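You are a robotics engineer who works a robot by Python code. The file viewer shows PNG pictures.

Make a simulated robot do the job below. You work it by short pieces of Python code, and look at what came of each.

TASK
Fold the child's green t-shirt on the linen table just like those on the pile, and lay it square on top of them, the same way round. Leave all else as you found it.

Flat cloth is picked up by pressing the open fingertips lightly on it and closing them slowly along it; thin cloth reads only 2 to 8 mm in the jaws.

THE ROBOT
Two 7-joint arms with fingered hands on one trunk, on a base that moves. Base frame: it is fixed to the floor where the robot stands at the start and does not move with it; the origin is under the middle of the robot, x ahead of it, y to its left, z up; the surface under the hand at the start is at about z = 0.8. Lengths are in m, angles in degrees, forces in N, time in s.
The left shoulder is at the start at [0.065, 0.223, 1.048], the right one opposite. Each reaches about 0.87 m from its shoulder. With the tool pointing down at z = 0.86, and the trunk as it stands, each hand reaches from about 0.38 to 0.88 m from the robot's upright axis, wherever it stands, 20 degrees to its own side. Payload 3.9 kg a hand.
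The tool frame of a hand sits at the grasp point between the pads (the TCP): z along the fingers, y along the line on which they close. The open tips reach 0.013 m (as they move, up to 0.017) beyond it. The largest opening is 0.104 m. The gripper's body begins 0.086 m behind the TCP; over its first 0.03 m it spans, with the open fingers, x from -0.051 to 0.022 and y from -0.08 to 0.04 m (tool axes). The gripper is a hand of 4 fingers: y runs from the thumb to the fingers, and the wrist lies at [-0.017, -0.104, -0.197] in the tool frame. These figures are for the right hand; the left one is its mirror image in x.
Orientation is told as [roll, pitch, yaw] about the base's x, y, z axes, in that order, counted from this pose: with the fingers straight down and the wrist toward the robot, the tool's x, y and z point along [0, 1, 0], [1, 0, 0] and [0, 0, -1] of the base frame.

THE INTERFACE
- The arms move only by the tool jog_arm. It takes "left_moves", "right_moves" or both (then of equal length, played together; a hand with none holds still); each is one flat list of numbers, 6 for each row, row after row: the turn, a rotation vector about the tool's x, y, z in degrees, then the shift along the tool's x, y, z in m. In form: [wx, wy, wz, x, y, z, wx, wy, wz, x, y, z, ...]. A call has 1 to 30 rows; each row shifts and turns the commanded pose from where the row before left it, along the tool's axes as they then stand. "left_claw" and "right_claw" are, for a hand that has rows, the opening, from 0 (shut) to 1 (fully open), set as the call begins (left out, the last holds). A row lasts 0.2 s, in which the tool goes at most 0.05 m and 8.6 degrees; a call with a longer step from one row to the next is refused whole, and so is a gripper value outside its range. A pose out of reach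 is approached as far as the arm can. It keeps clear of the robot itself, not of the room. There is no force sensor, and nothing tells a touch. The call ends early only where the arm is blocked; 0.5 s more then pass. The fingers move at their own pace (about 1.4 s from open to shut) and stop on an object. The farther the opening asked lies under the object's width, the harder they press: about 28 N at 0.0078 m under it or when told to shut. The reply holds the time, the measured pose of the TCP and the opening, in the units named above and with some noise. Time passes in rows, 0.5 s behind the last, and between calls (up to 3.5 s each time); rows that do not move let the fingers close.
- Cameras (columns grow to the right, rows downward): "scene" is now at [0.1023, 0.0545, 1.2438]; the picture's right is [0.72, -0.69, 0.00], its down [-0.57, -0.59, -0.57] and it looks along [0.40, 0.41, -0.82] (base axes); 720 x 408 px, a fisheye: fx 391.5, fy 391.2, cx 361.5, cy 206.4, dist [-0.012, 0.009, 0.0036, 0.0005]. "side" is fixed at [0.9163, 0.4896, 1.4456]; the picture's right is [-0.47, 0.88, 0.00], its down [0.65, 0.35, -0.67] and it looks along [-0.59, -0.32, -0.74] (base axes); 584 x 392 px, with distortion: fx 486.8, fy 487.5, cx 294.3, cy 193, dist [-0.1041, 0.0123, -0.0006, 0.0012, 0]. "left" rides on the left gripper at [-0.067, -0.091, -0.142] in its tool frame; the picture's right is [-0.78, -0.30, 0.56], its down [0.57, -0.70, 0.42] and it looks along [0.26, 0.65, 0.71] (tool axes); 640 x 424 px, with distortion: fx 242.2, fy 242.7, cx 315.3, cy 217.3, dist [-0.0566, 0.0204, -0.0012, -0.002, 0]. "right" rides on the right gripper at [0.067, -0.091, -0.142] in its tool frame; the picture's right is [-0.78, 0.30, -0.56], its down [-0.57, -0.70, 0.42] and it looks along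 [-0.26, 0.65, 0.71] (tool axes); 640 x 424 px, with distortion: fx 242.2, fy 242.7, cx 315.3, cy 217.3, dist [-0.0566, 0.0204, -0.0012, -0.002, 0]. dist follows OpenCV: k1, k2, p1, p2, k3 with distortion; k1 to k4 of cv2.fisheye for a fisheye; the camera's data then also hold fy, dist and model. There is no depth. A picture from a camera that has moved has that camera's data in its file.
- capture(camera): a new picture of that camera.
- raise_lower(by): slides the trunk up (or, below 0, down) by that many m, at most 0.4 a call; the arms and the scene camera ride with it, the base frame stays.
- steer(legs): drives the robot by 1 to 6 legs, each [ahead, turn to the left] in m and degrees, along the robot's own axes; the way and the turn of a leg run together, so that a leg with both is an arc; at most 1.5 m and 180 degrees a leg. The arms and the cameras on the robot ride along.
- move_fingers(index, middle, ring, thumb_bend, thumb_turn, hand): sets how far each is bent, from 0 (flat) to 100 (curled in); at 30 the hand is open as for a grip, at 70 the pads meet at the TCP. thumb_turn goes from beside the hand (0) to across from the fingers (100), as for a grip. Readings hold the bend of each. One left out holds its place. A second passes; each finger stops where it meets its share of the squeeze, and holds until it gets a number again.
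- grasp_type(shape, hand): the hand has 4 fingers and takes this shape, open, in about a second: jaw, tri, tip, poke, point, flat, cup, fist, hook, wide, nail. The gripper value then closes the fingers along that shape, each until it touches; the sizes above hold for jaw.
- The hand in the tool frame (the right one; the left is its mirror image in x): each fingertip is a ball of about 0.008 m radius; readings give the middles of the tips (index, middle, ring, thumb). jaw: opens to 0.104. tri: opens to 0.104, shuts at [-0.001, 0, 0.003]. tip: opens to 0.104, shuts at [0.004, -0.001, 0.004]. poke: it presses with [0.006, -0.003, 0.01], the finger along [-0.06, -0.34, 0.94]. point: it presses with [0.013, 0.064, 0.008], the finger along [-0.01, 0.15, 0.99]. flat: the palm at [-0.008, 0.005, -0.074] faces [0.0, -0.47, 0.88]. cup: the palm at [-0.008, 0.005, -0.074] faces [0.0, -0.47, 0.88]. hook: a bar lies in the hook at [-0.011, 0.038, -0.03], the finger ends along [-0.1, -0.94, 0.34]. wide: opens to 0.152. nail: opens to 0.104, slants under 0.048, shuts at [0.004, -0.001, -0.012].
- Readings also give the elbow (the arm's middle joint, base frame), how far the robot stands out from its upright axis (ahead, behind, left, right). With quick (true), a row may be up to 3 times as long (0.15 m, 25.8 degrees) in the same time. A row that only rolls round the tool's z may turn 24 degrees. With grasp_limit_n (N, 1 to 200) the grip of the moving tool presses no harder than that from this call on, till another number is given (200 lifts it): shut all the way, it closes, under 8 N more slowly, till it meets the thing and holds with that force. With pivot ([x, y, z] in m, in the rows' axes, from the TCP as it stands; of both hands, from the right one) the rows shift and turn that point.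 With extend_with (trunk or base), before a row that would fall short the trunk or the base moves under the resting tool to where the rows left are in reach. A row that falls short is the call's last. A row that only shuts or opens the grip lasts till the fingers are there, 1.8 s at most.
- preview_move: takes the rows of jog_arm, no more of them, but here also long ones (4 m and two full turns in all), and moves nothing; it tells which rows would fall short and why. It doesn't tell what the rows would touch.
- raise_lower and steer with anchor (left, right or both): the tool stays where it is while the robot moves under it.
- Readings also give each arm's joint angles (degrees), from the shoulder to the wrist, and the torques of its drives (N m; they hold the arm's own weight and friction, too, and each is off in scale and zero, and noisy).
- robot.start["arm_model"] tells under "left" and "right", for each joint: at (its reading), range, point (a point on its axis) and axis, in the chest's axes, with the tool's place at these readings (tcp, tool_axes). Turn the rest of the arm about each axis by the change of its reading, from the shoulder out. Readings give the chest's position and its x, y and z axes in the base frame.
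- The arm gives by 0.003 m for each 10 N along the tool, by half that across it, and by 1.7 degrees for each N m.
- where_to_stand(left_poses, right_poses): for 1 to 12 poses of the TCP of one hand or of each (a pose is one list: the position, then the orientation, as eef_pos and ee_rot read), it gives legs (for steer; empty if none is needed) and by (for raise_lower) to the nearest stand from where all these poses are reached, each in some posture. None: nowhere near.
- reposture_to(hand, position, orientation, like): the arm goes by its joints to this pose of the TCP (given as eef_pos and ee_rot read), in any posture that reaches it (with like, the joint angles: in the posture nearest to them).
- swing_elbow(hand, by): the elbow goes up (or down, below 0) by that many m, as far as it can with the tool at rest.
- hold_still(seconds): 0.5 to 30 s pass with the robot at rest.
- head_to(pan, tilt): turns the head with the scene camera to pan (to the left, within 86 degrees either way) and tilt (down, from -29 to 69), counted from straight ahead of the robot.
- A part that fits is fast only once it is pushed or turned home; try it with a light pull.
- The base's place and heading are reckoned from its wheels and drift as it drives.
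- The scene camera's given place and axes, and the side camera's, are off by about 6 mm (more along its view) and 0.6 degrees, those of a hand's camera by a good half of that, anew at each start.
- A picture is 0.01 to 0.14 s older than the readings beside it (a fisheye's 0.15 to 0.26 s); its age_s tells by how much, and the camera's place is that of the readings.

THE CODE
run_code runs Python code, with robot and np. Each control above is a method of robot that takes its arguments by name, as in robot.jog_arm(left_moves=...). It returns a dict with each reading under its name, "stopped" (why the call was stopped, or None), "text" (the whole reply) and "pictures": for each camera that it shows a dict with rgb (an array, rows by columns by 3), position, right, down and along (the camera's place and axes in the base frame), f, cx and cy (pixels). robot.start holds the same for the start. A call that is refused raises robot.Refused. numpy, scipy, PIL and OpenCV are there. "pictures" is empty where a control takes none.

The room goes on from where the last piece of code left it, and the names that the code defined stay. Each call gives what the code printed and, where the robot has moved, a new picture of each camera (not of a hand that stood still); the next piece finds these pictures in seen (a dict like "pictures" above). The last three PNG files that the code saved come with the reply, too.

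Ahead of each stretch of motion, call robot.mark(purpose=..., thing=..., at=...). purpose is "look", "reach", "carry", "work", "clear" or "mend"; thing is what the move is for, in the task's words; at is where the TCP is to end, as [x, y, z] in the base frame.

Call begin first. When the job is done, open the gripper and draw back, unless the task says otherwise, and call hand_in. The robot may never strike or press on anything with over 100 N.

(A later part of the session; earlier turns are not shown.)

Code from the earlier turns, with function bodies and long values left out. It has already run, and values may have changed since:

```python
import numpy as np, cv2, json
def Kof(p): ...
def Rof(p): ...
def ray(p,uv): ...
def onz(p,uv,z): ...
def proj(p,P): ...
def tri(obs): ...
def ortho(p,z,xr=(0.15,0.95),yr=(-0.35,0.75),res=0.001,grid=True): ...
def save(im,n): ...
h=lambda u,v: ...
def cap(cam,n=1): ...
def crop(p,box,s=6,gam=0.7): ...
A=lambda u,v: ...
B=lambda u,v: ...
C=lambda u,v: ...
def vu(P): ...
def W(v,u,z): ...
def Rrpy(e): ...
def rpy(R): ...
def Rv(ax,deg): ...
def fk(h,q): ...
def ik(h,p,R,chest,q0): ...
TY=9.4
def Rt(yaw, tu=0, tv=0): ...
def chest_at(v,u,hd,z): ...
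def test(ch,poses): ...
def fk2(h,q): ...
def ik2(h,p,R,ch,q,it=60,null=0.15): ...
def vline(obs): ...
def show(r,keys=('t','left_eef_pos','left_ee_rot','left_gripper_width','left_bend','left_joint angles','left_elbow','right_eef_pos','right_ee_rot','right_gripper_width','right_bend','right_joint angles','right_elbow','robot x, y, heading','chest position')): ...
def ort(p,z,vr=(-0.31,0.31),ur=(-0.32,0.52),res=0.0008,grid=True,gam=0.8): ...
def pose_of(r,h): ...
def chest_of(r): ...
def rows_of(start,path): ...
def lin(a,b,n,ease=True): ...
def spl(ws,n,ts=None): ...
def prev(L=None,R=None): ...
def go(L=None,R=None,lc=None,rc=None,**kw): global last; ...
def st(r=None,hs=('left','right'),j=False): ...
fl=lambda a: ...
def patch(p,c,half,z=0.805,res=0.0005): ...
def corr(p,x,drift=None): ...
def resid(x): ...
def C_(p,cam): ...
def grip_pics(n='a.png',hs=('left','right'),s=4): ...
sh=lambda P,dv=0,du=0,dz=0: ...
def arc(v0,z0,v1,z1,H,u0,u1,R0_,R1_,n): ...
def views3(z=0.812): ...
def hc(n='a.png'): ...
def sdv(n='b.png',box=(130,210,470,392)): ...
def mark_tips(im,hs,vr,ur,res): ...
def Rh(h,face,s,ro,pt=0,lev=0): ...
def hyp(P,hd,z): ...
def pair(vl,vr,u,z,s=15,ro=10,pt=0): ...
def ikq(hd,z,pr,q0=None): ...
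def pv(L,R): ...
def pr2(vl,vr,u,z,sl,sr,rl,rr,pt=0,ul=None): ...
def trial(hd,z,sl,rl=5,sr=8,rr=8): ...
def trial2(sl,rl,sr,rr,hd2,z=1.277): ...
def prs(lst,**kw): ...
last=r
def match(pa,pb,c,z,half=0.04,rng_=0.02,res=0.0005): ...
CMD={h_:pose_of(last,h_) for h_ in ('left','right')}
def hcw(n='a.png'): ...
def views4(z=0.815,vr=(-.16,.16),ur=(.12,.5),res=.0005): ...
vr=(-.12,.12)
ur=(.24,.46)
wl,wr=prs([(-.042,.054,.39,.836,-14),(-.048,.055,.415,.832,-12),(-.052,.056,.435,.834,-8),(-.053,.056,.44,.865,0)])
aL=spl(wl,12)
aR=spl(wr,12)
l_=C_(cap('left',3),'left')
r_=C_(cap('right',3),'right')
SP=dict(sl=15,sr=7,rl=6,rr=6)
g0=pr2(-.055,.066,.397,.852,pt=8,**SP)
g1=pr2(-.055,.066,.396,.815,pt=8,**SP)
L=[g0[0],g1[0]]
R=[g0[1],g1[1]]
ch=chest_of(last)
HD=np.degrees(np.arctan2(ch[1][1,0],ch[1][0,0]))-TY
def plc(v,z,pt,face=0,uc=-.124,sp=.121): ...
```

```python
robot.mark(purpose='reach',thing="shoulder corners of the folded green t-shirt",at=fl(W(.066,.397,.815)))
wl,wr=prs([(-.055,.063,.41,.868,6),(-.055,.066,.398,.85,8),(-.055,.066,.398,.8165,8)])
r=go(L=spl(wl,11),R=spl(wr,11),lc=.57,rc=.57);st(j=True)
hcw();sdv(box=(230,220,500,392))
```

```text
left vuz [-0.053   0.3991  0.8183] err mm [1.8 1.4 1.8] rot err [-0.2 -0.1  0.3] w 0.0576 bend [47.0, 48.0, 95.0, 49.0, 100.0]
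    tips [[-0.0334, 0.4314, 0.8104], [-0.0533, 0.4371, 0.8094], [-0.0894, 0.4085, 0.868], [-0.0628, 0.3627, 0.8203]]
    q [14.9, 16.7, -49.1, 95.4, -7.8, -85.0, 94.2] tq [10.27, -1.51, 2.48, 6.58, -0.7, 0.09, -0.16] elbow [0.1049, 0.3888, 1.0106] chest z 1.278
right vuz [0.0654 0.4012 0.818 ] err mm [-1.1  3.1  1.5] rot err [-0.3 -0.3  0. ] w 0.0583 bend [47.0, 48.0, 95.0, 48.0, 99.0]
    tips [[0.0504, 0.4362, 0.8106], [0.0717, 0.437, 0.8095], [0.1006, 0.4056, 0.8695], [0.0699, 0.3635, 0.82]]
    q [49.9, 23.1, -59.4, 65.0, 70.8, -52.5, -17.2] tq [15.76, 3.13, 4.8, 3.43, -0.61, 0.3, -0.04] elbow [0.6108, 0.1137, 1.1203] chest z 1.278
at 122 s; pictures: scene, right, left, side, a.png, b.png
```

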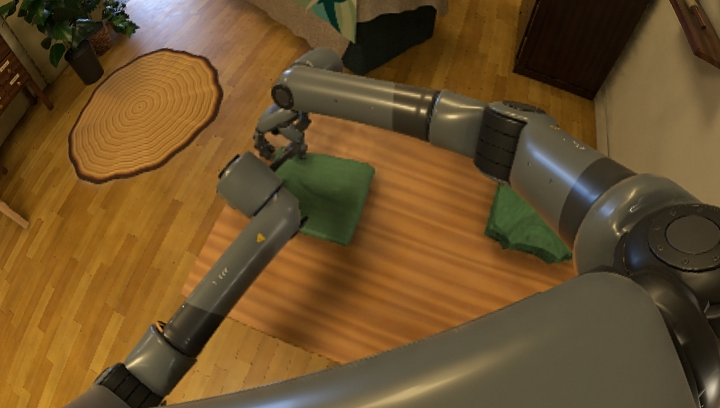

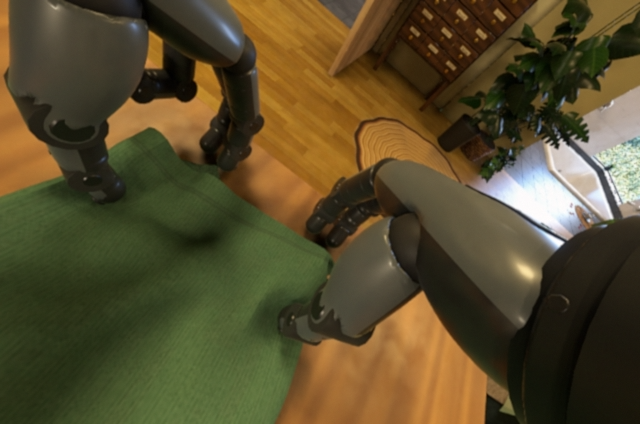

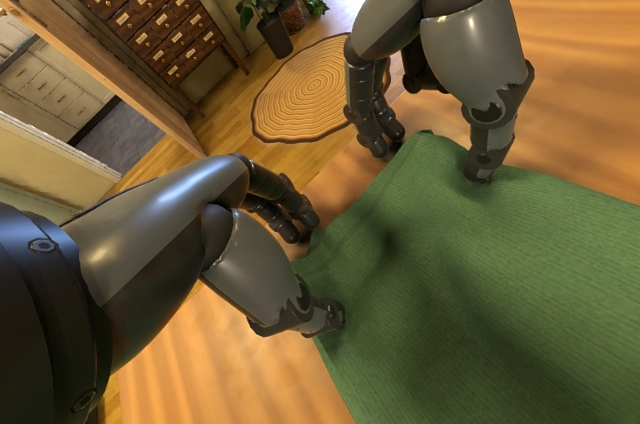

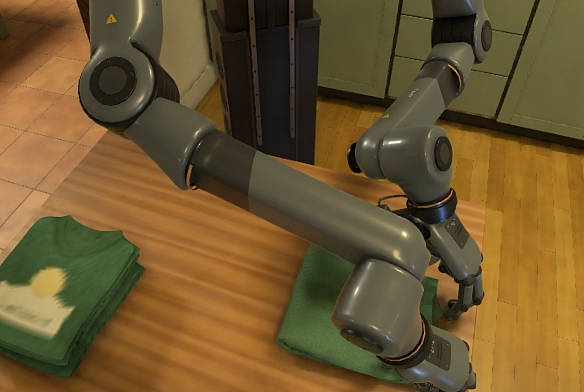

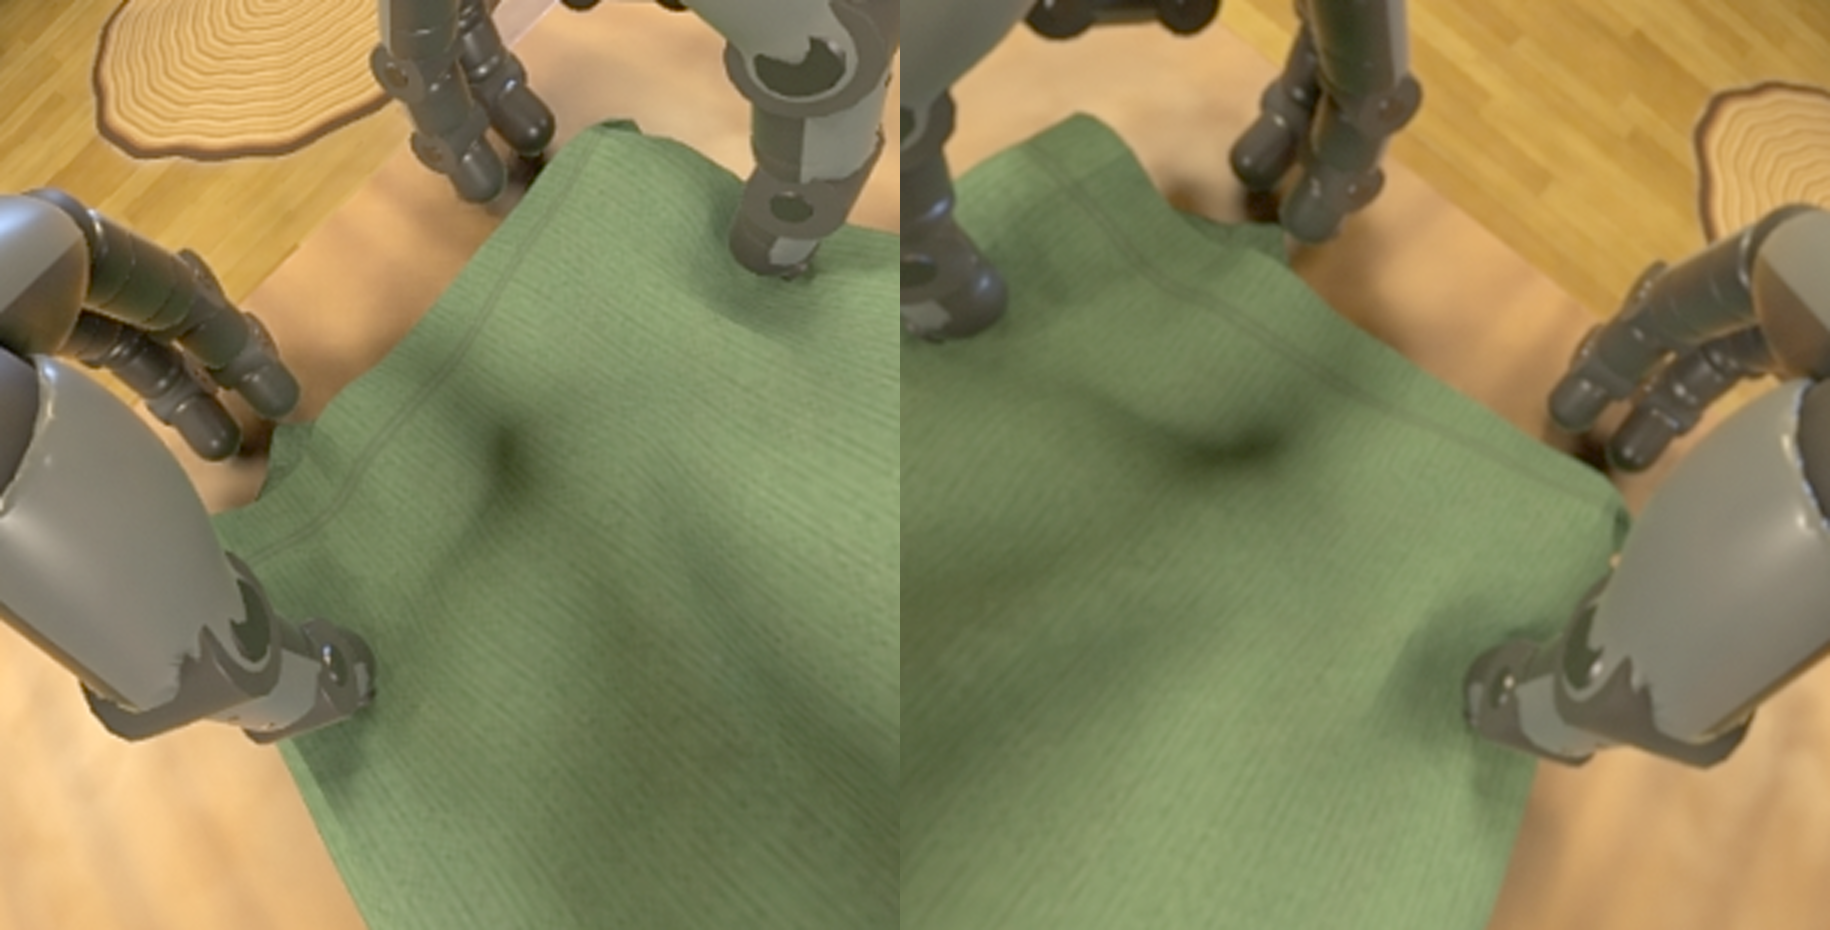

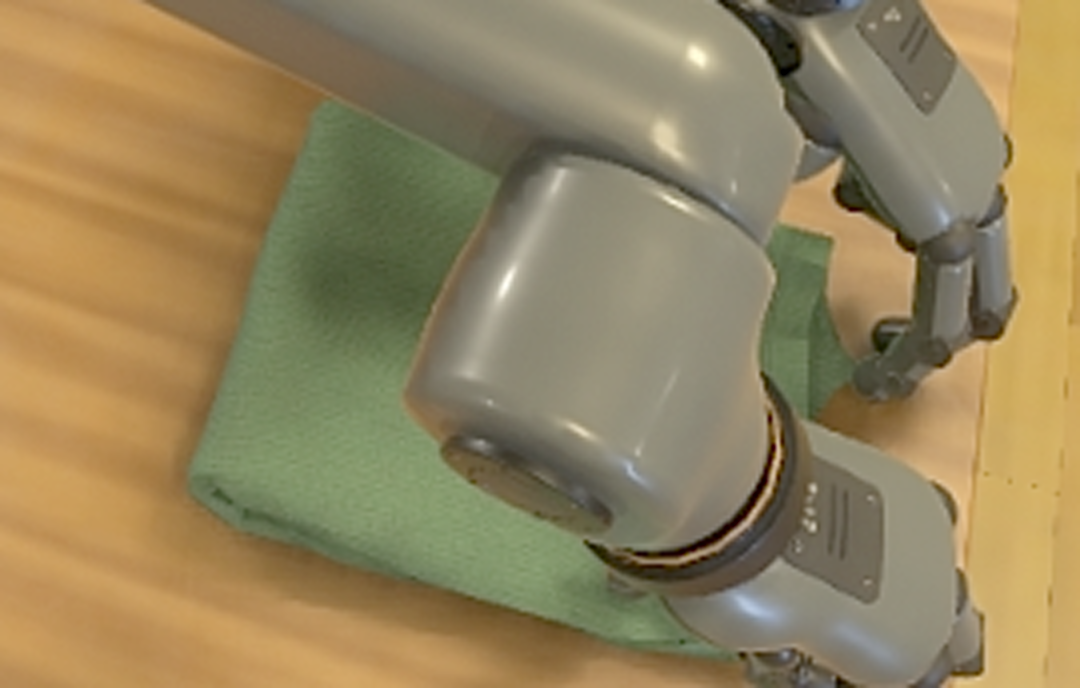

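```python
for c,u,z,pt in [(.44,.391,.8148,8),(.32,.385,.8143,9.5),(.21,.380,.814,12)]:
    a,b=pr2(-.056,.0665,u,z,pt=pt,**SP);r=go(L=[a],R=[b],lc=c,rc=c)
st();hcw();sdv(box=(230,220,500,392))
```

```text
left vuz [-0.0556  0.3819  0.8169] err mm [0.1 1.9 2.9] rot err [-0.4 -0.5  0.3] w 0.026 bend [61.0, 62.0, 95.0, 60.0, 100.0]
    tips [[-0.0415, 0.3973, 0.8112], [-0.0608, 0.4019, 0.809], [-0.0924, 0.3945, 0.8656], [-0.0603, 0.3626, 0.8186]]
right vuz [0.0663 0.3822 0.8156] err mm [-0.5  2.1  1.6] rot err [-0.4 -0.1 -0.1] w 0.0216 bend [62.0, 63.0, 96.0, 62.0, 100.0]
    tips [[0.0561, 0.399, 0.809], [0.0745, 0.4001, 0.8079], [0.1024, 0.3902, 0.8664], [0.0682, 0.3648, 0.8162]]
at 126 s; pictures: scene, right, left, side, a.png, b.png
```

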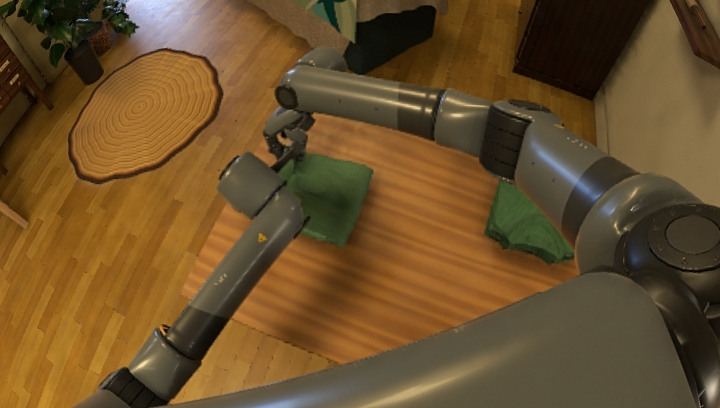

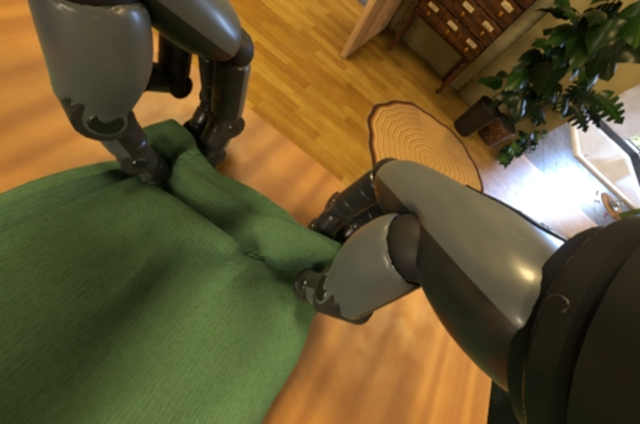

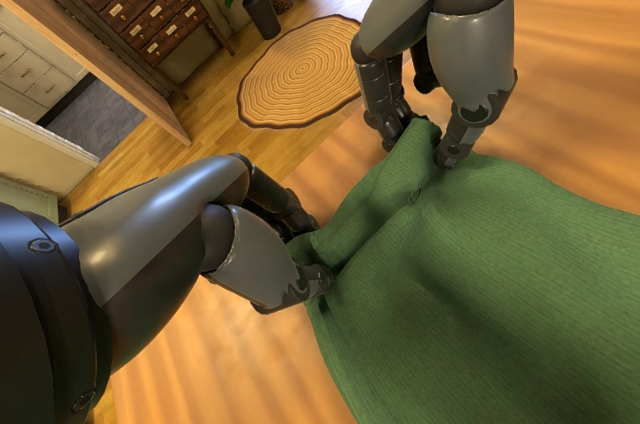

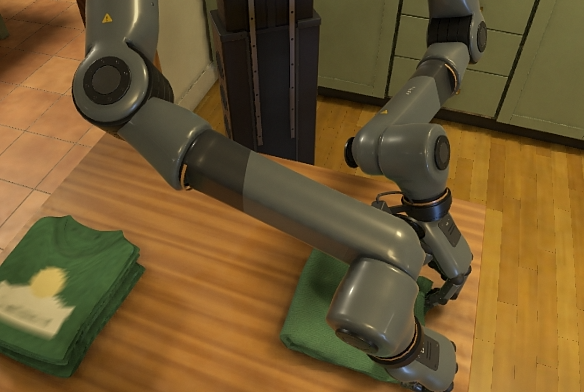

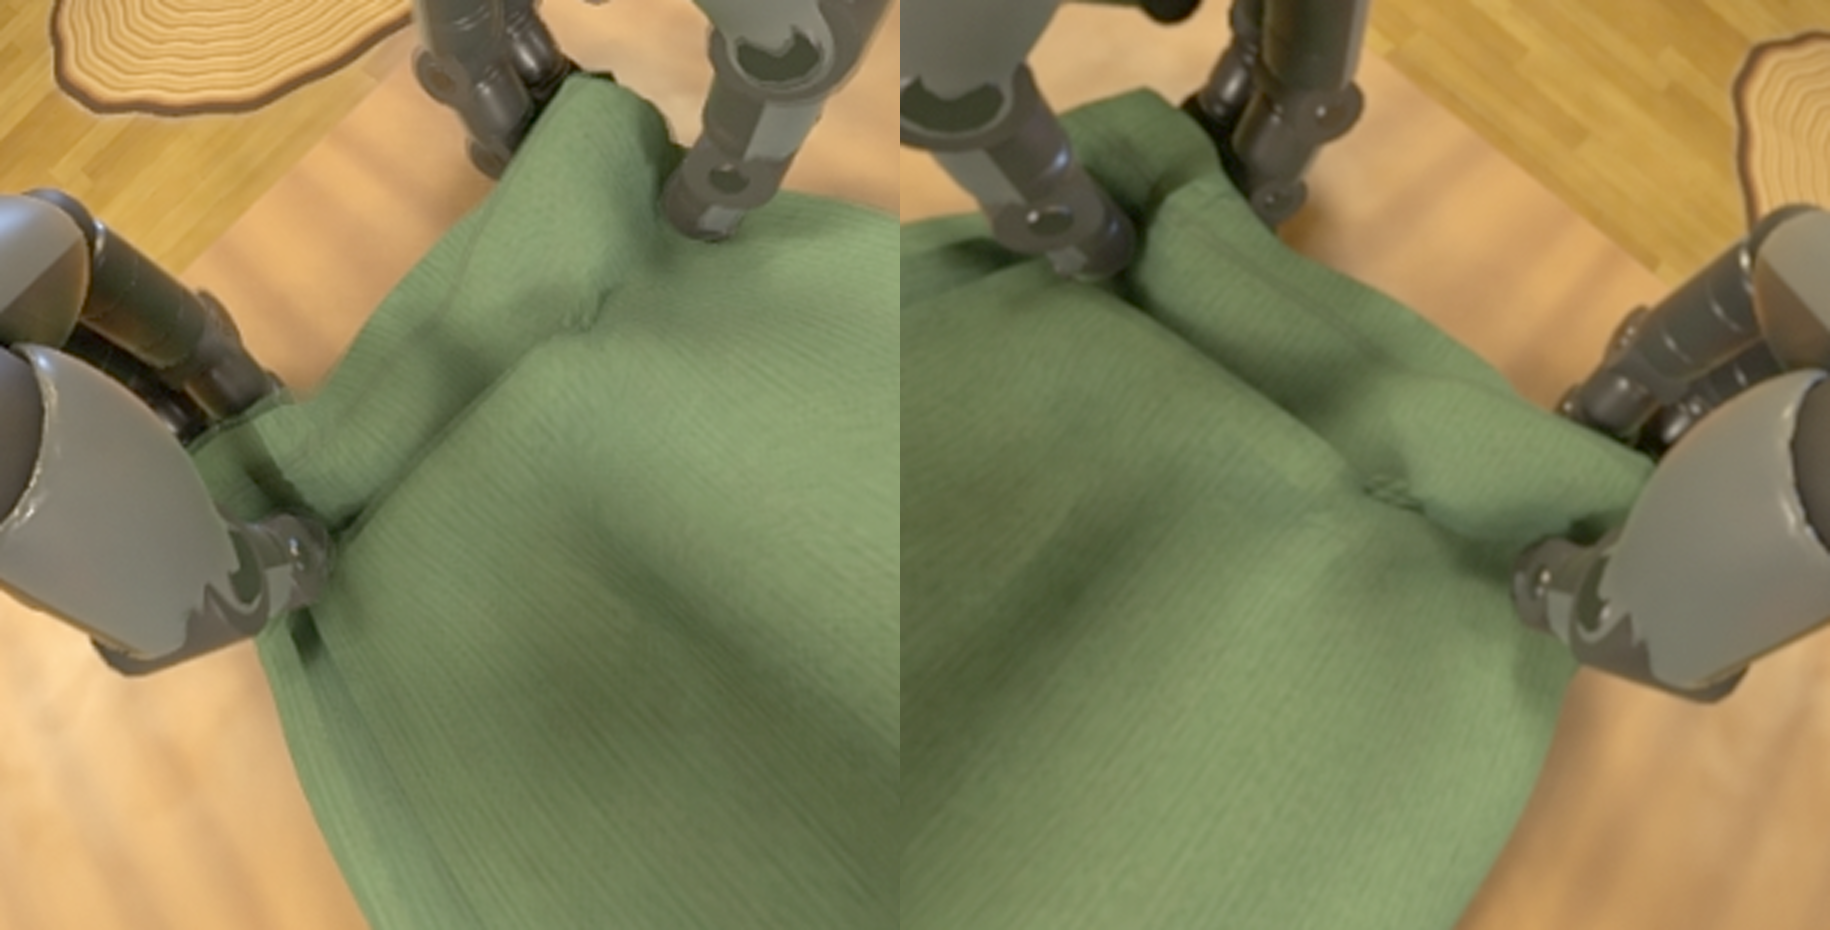

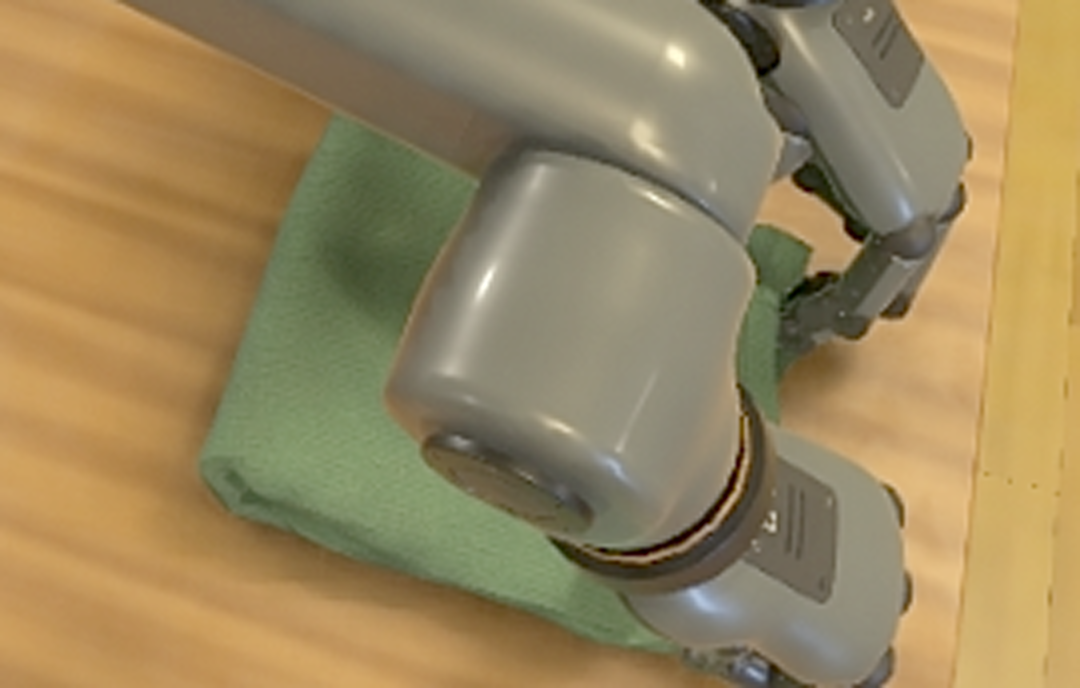

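```python
import inspect
hcw();sdv();s_,d_=views4();st()
```

```text
left vuz [-0.0556  0.3819  0.8169] err mm [0.1 1.9 2.9] rot err [-0.4 -0.5  0.3] w 0.026 bend [61.0, 62.0, 95.0, 60.0, 100.0]
    tips [[-0.0415, 0.3973, 0.8112], [-0.0608, 0.4019, 0.809], [-0.0924, 0.3945, 0.8656], [-0.0603, 0.3626, 0.8186]]
right vuz [0.0663 0.3822 0.8156] err mm [-0.5  2.1  1.6] rot err [-0.4 -0.1 -0.1] w 0.0216 bend [62.0, 63.0, 96.0, 62.0, 100.0]
    tips [[0.0561, 0.399, 0.809], [0.0745, 0.4001, 0.8079], [0.1024, 0.3902, 0.8664], [0.0682, 0.3648, 0.8162]]
at 126 s; pictures: a.png, b.png, c.png
```

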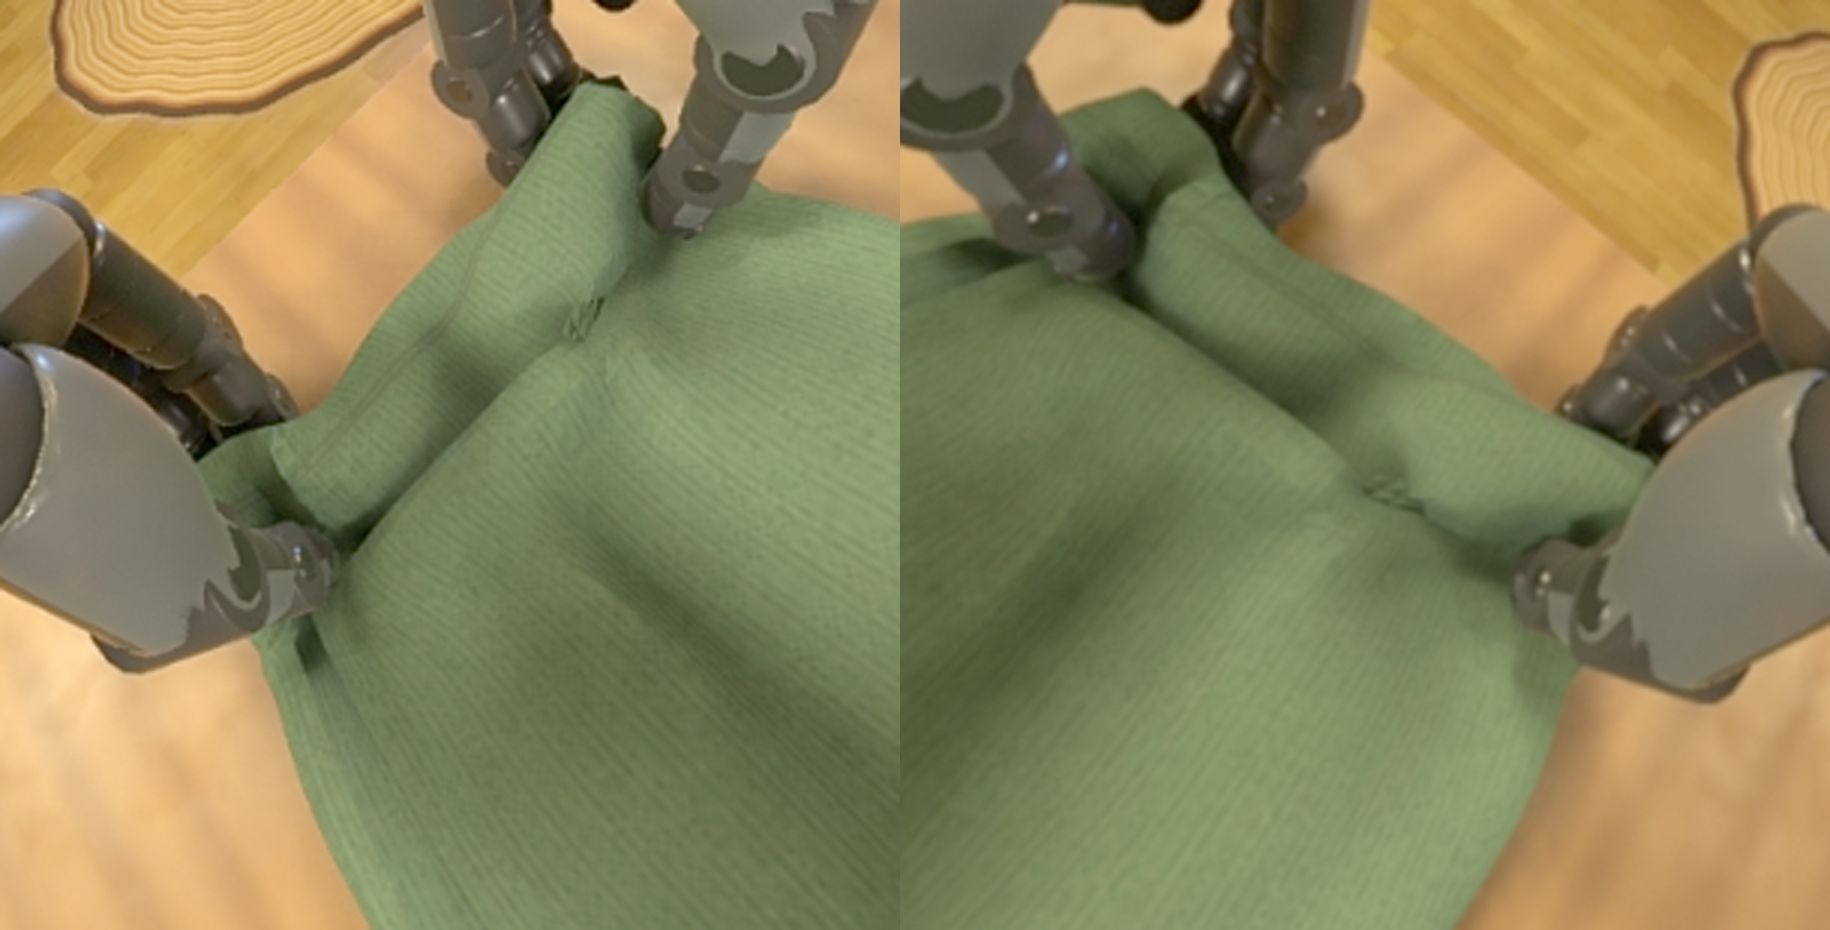

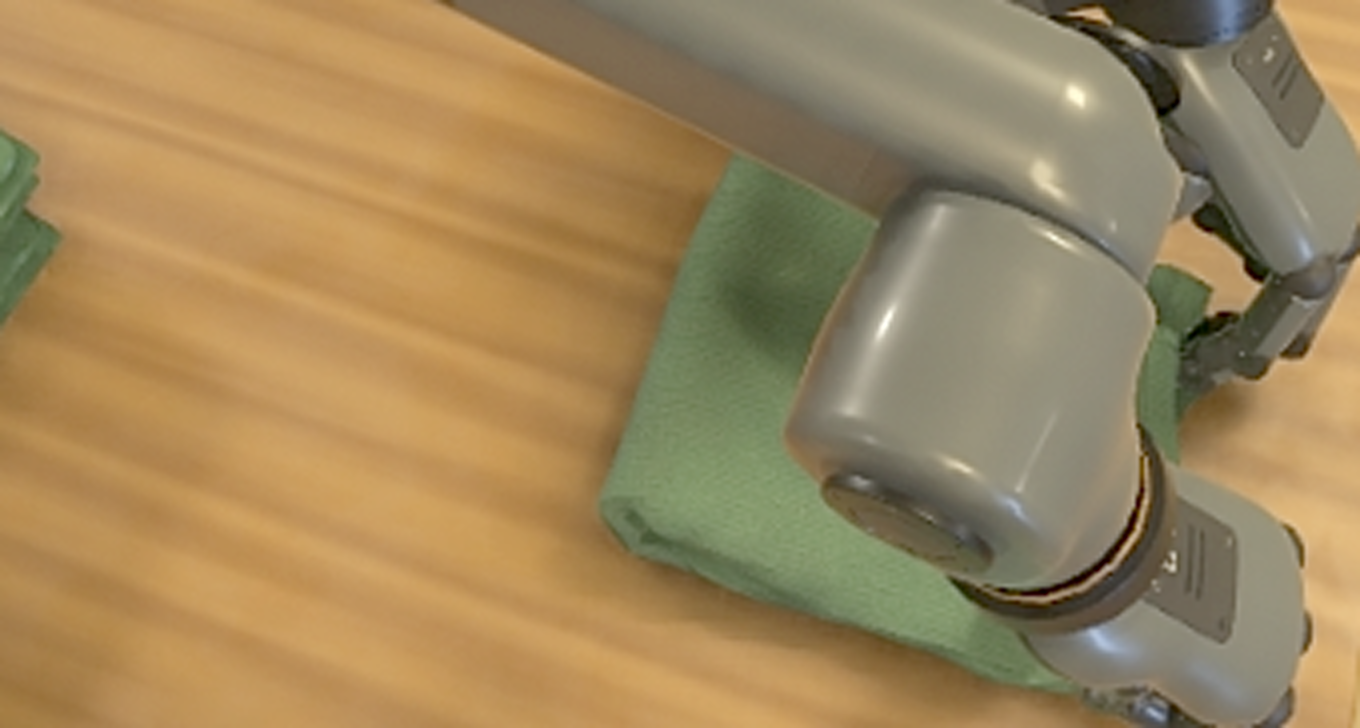

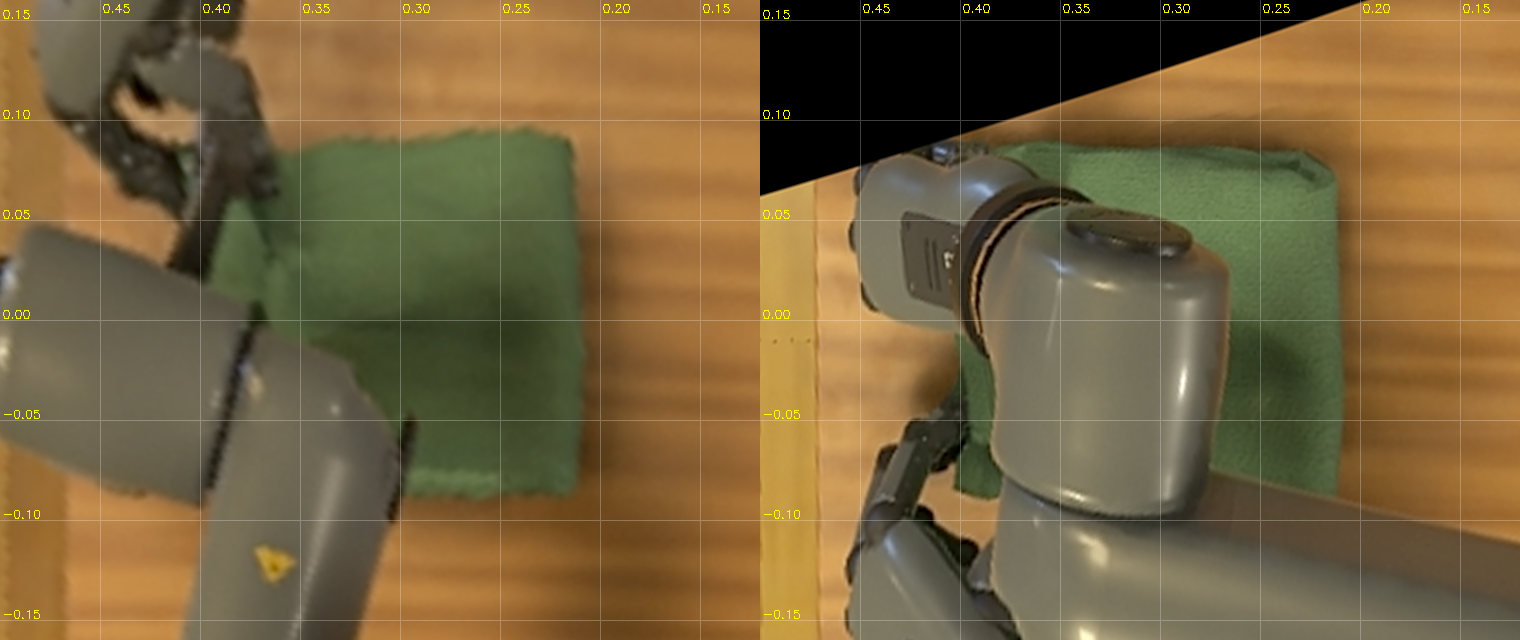

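```python
robot.mark(purpose='reach',thing="collar end of the folded green t-shirt",at=fl(W(.005,.375,.814)))
a=pr2(-.056,.0665,.376,.814,pt=16,**SP)
go(L=lin(CMD['left'],a[0],2),R=lin(CMD['right'],a[1],2),lc=.10,rc=.10)
st()
b=pr2(-.056,.0665,.375,.814,pt=18,**SP)
go(L=[b[0]]*3,R=[b[1]]*3,lc=0,rc=0)
st();hcw();sdv()
```

```text
left vuz [-0.0562  0.3768  0.8161] err mm [-0.3  0.8  2.1] rot err [-0.3 -0.2 -0. ] w 0.0095 bend [68.0, 68.0, 100.0, 67.0, 100.0]
    tips [[-0.0454, 0.3841, 0.811], [-0.0633, 0.3888, 0.8088], [-0.0939, 0.3962, 0.8717], [-0.0581, 0.3665, 0.8175]]
right vuz [0.0662 0.3767 0.8145] err mm [-0.4  0.7  0.5] rot err [-0.4 -0.2  0.1] w 0.0088 bend [69.0, 70.0, 100.0, 67.0, 100.0]
    tips [[0.0567, 0.385, 0.8095], [0.0762, 0.3852, 0.8089], [0.1028, 0.3929, 0.8721], [0.0657, 0.3692, 0.8156]]
left vuz [-0.0563  0.3743  0.8164] err mm [-0.2 -0.7  2.4] rot err [-0.2 -0.3  0.4] w 0.0048 bend [69.0, 70.0, 100.0, 68.0, 100.0]
    tips [[-0.0454, 0.3815, 0.8125], [-0.0648, 0.3829, 0.8088], [-0.0931, 0.398, 0.8723], [-0.0587, 0.3654, 0.8167]]
right vuz [0.0662 0.377  0.8144] err mm [-0.7  1.9  0.4] rot err [-0.1 -0.   0.1] w 0.0035 bend [70.0, 71.0, 100.0, 69.0, 100.0]
    tips [[0.0571, 0.385, 0.8094], [0.0757, 0.3836, 0.8092], [0.1025, 0.3954, 0.8713], [0.0653, 0.369, 0.8144]]
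at 128 s; pictures: scene, right, left, side, a.png, b.png
```

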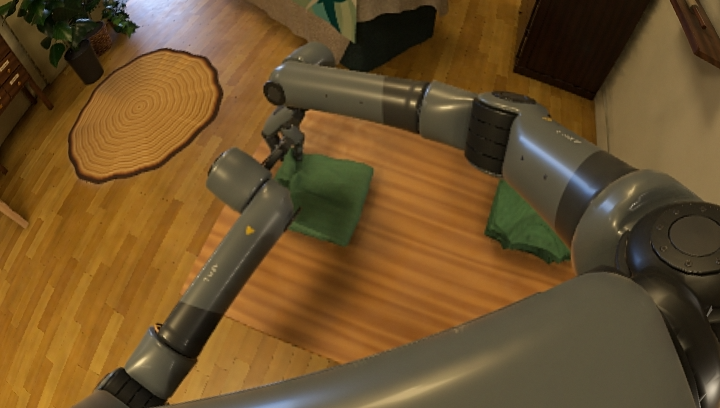

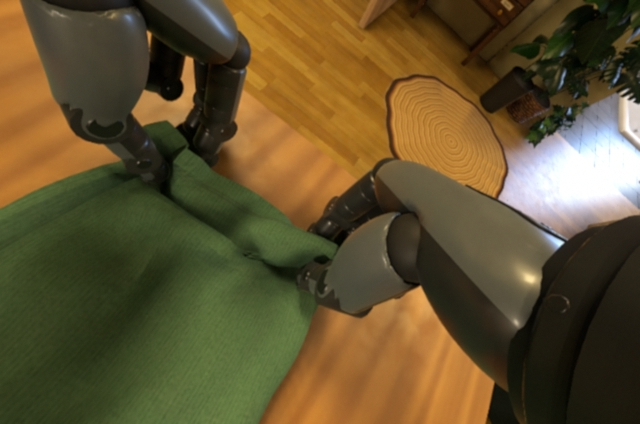

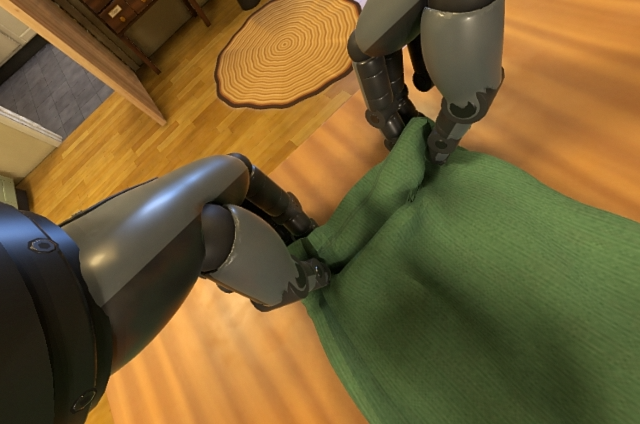

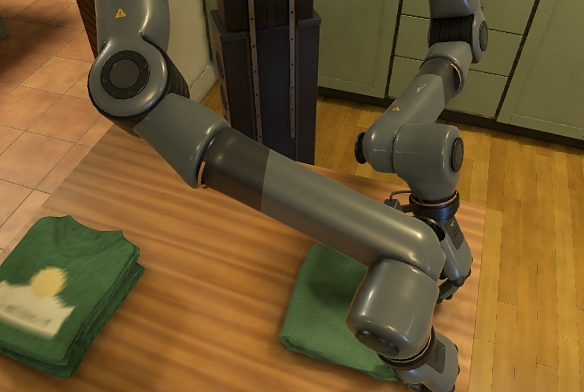

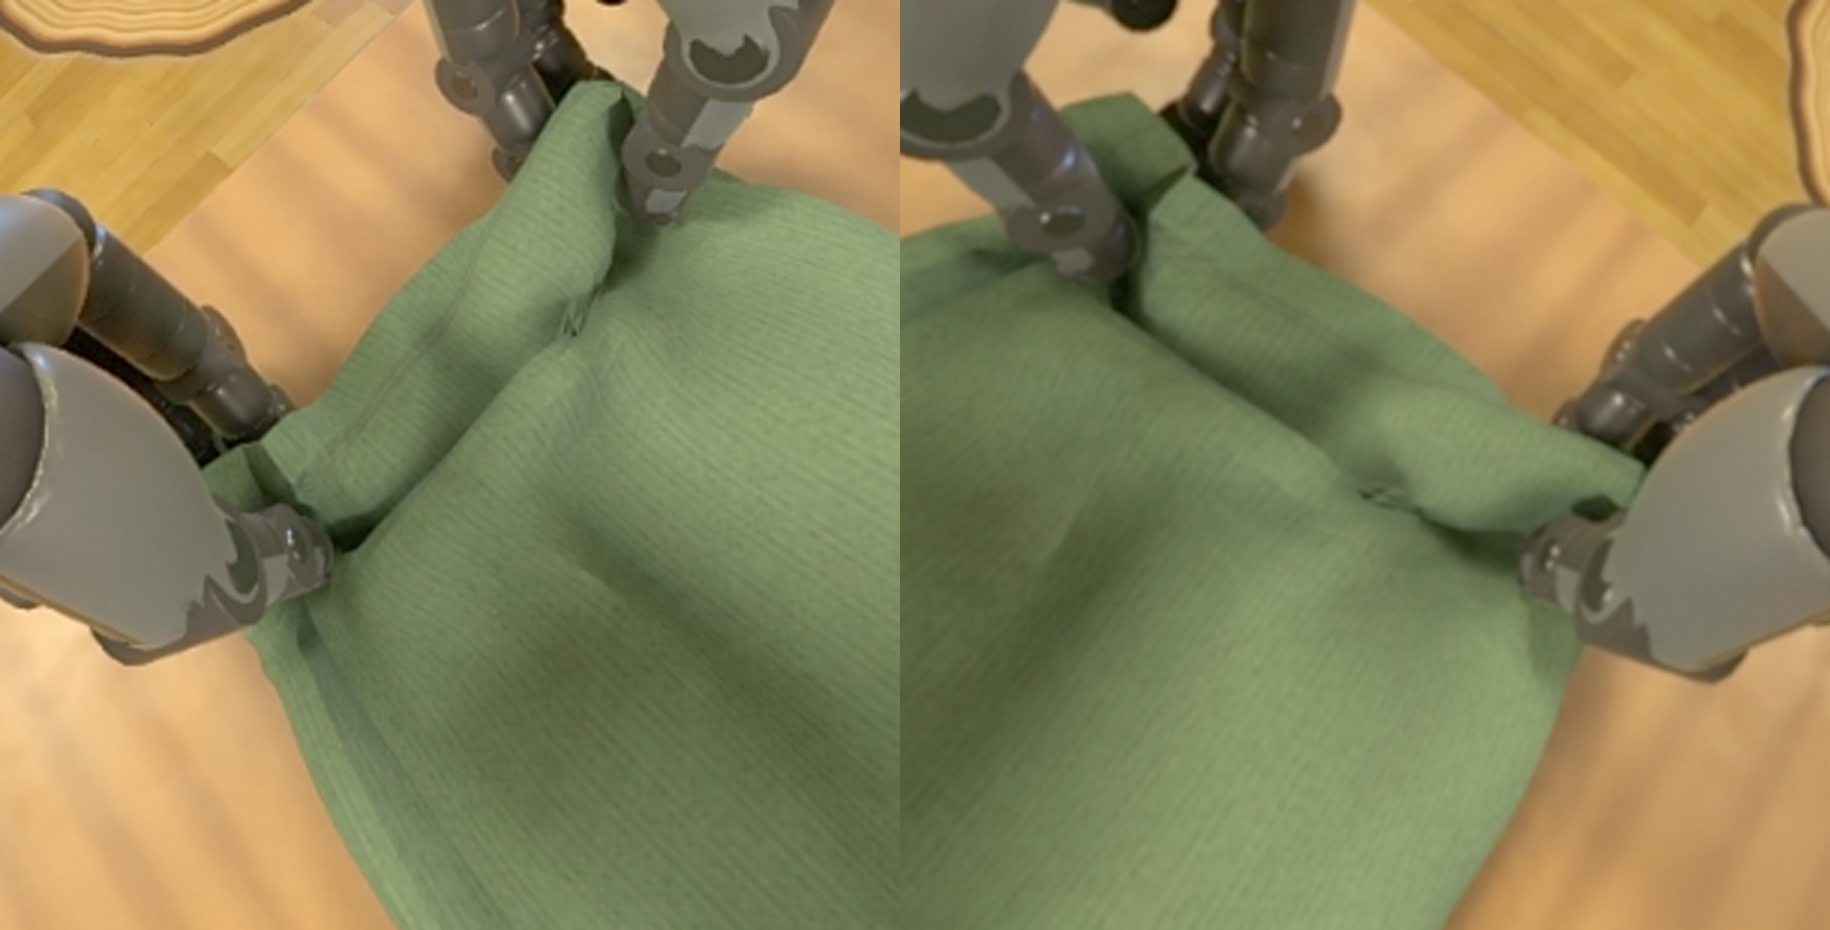

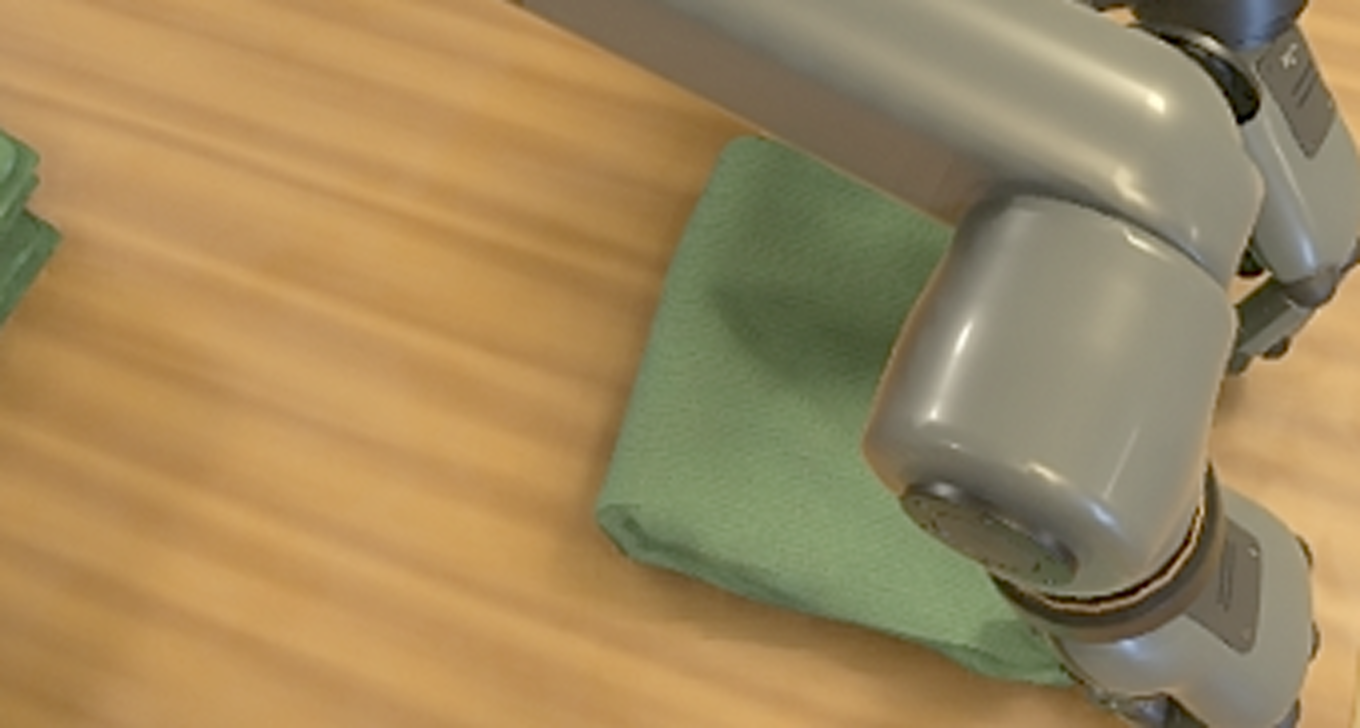

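```python
robot.mark(purpose='carry',thing="folded green t-shirt, to the pile",at=fl(W(.005,.36,1.085)))
wl,wr=prs([(-.056,.0665,.368,.85,17),(-.056,.0665,.358,.895,12)])
L=spl(wl,6);R=spl(wr,6)
go(L=L,R=R)
st();hcw();sdv()
```

```text
left vuz [-0.0561  0.3577  0.894 ] err mm [-0.1 -0.3 -1. ] rot err [ 0.2 -0.1  0.1] w 0.0022 bend [68.0, 70.0, 100.0, 69.0, 100.0]
    tips [[-0.0455, 0.3649, 0.8894], [-0.0647, 0.367, 0.8873], [-0.0929, 0.3762, 0.9521], [-0.0591, 0.3475, 0.8931]]
right vuz [0.068  0.3604 0.8938] err mm [ 1.1  2.6 -1.2] rot err [ 0.1 -0.1  0.4] w 0.0002 bend [68.0, 71.0, 100.0, 70.0, 100.0]
    tips [[0.0587, 0.3693, 0.889], [0.0779, 0.3656, 0.8885], [0.1047, 0.3729, 0.9534], [0.0682, 0.3516, 0.8925]]
at 130 s; pictures: scene, right, left, side, a.png, b.png
```

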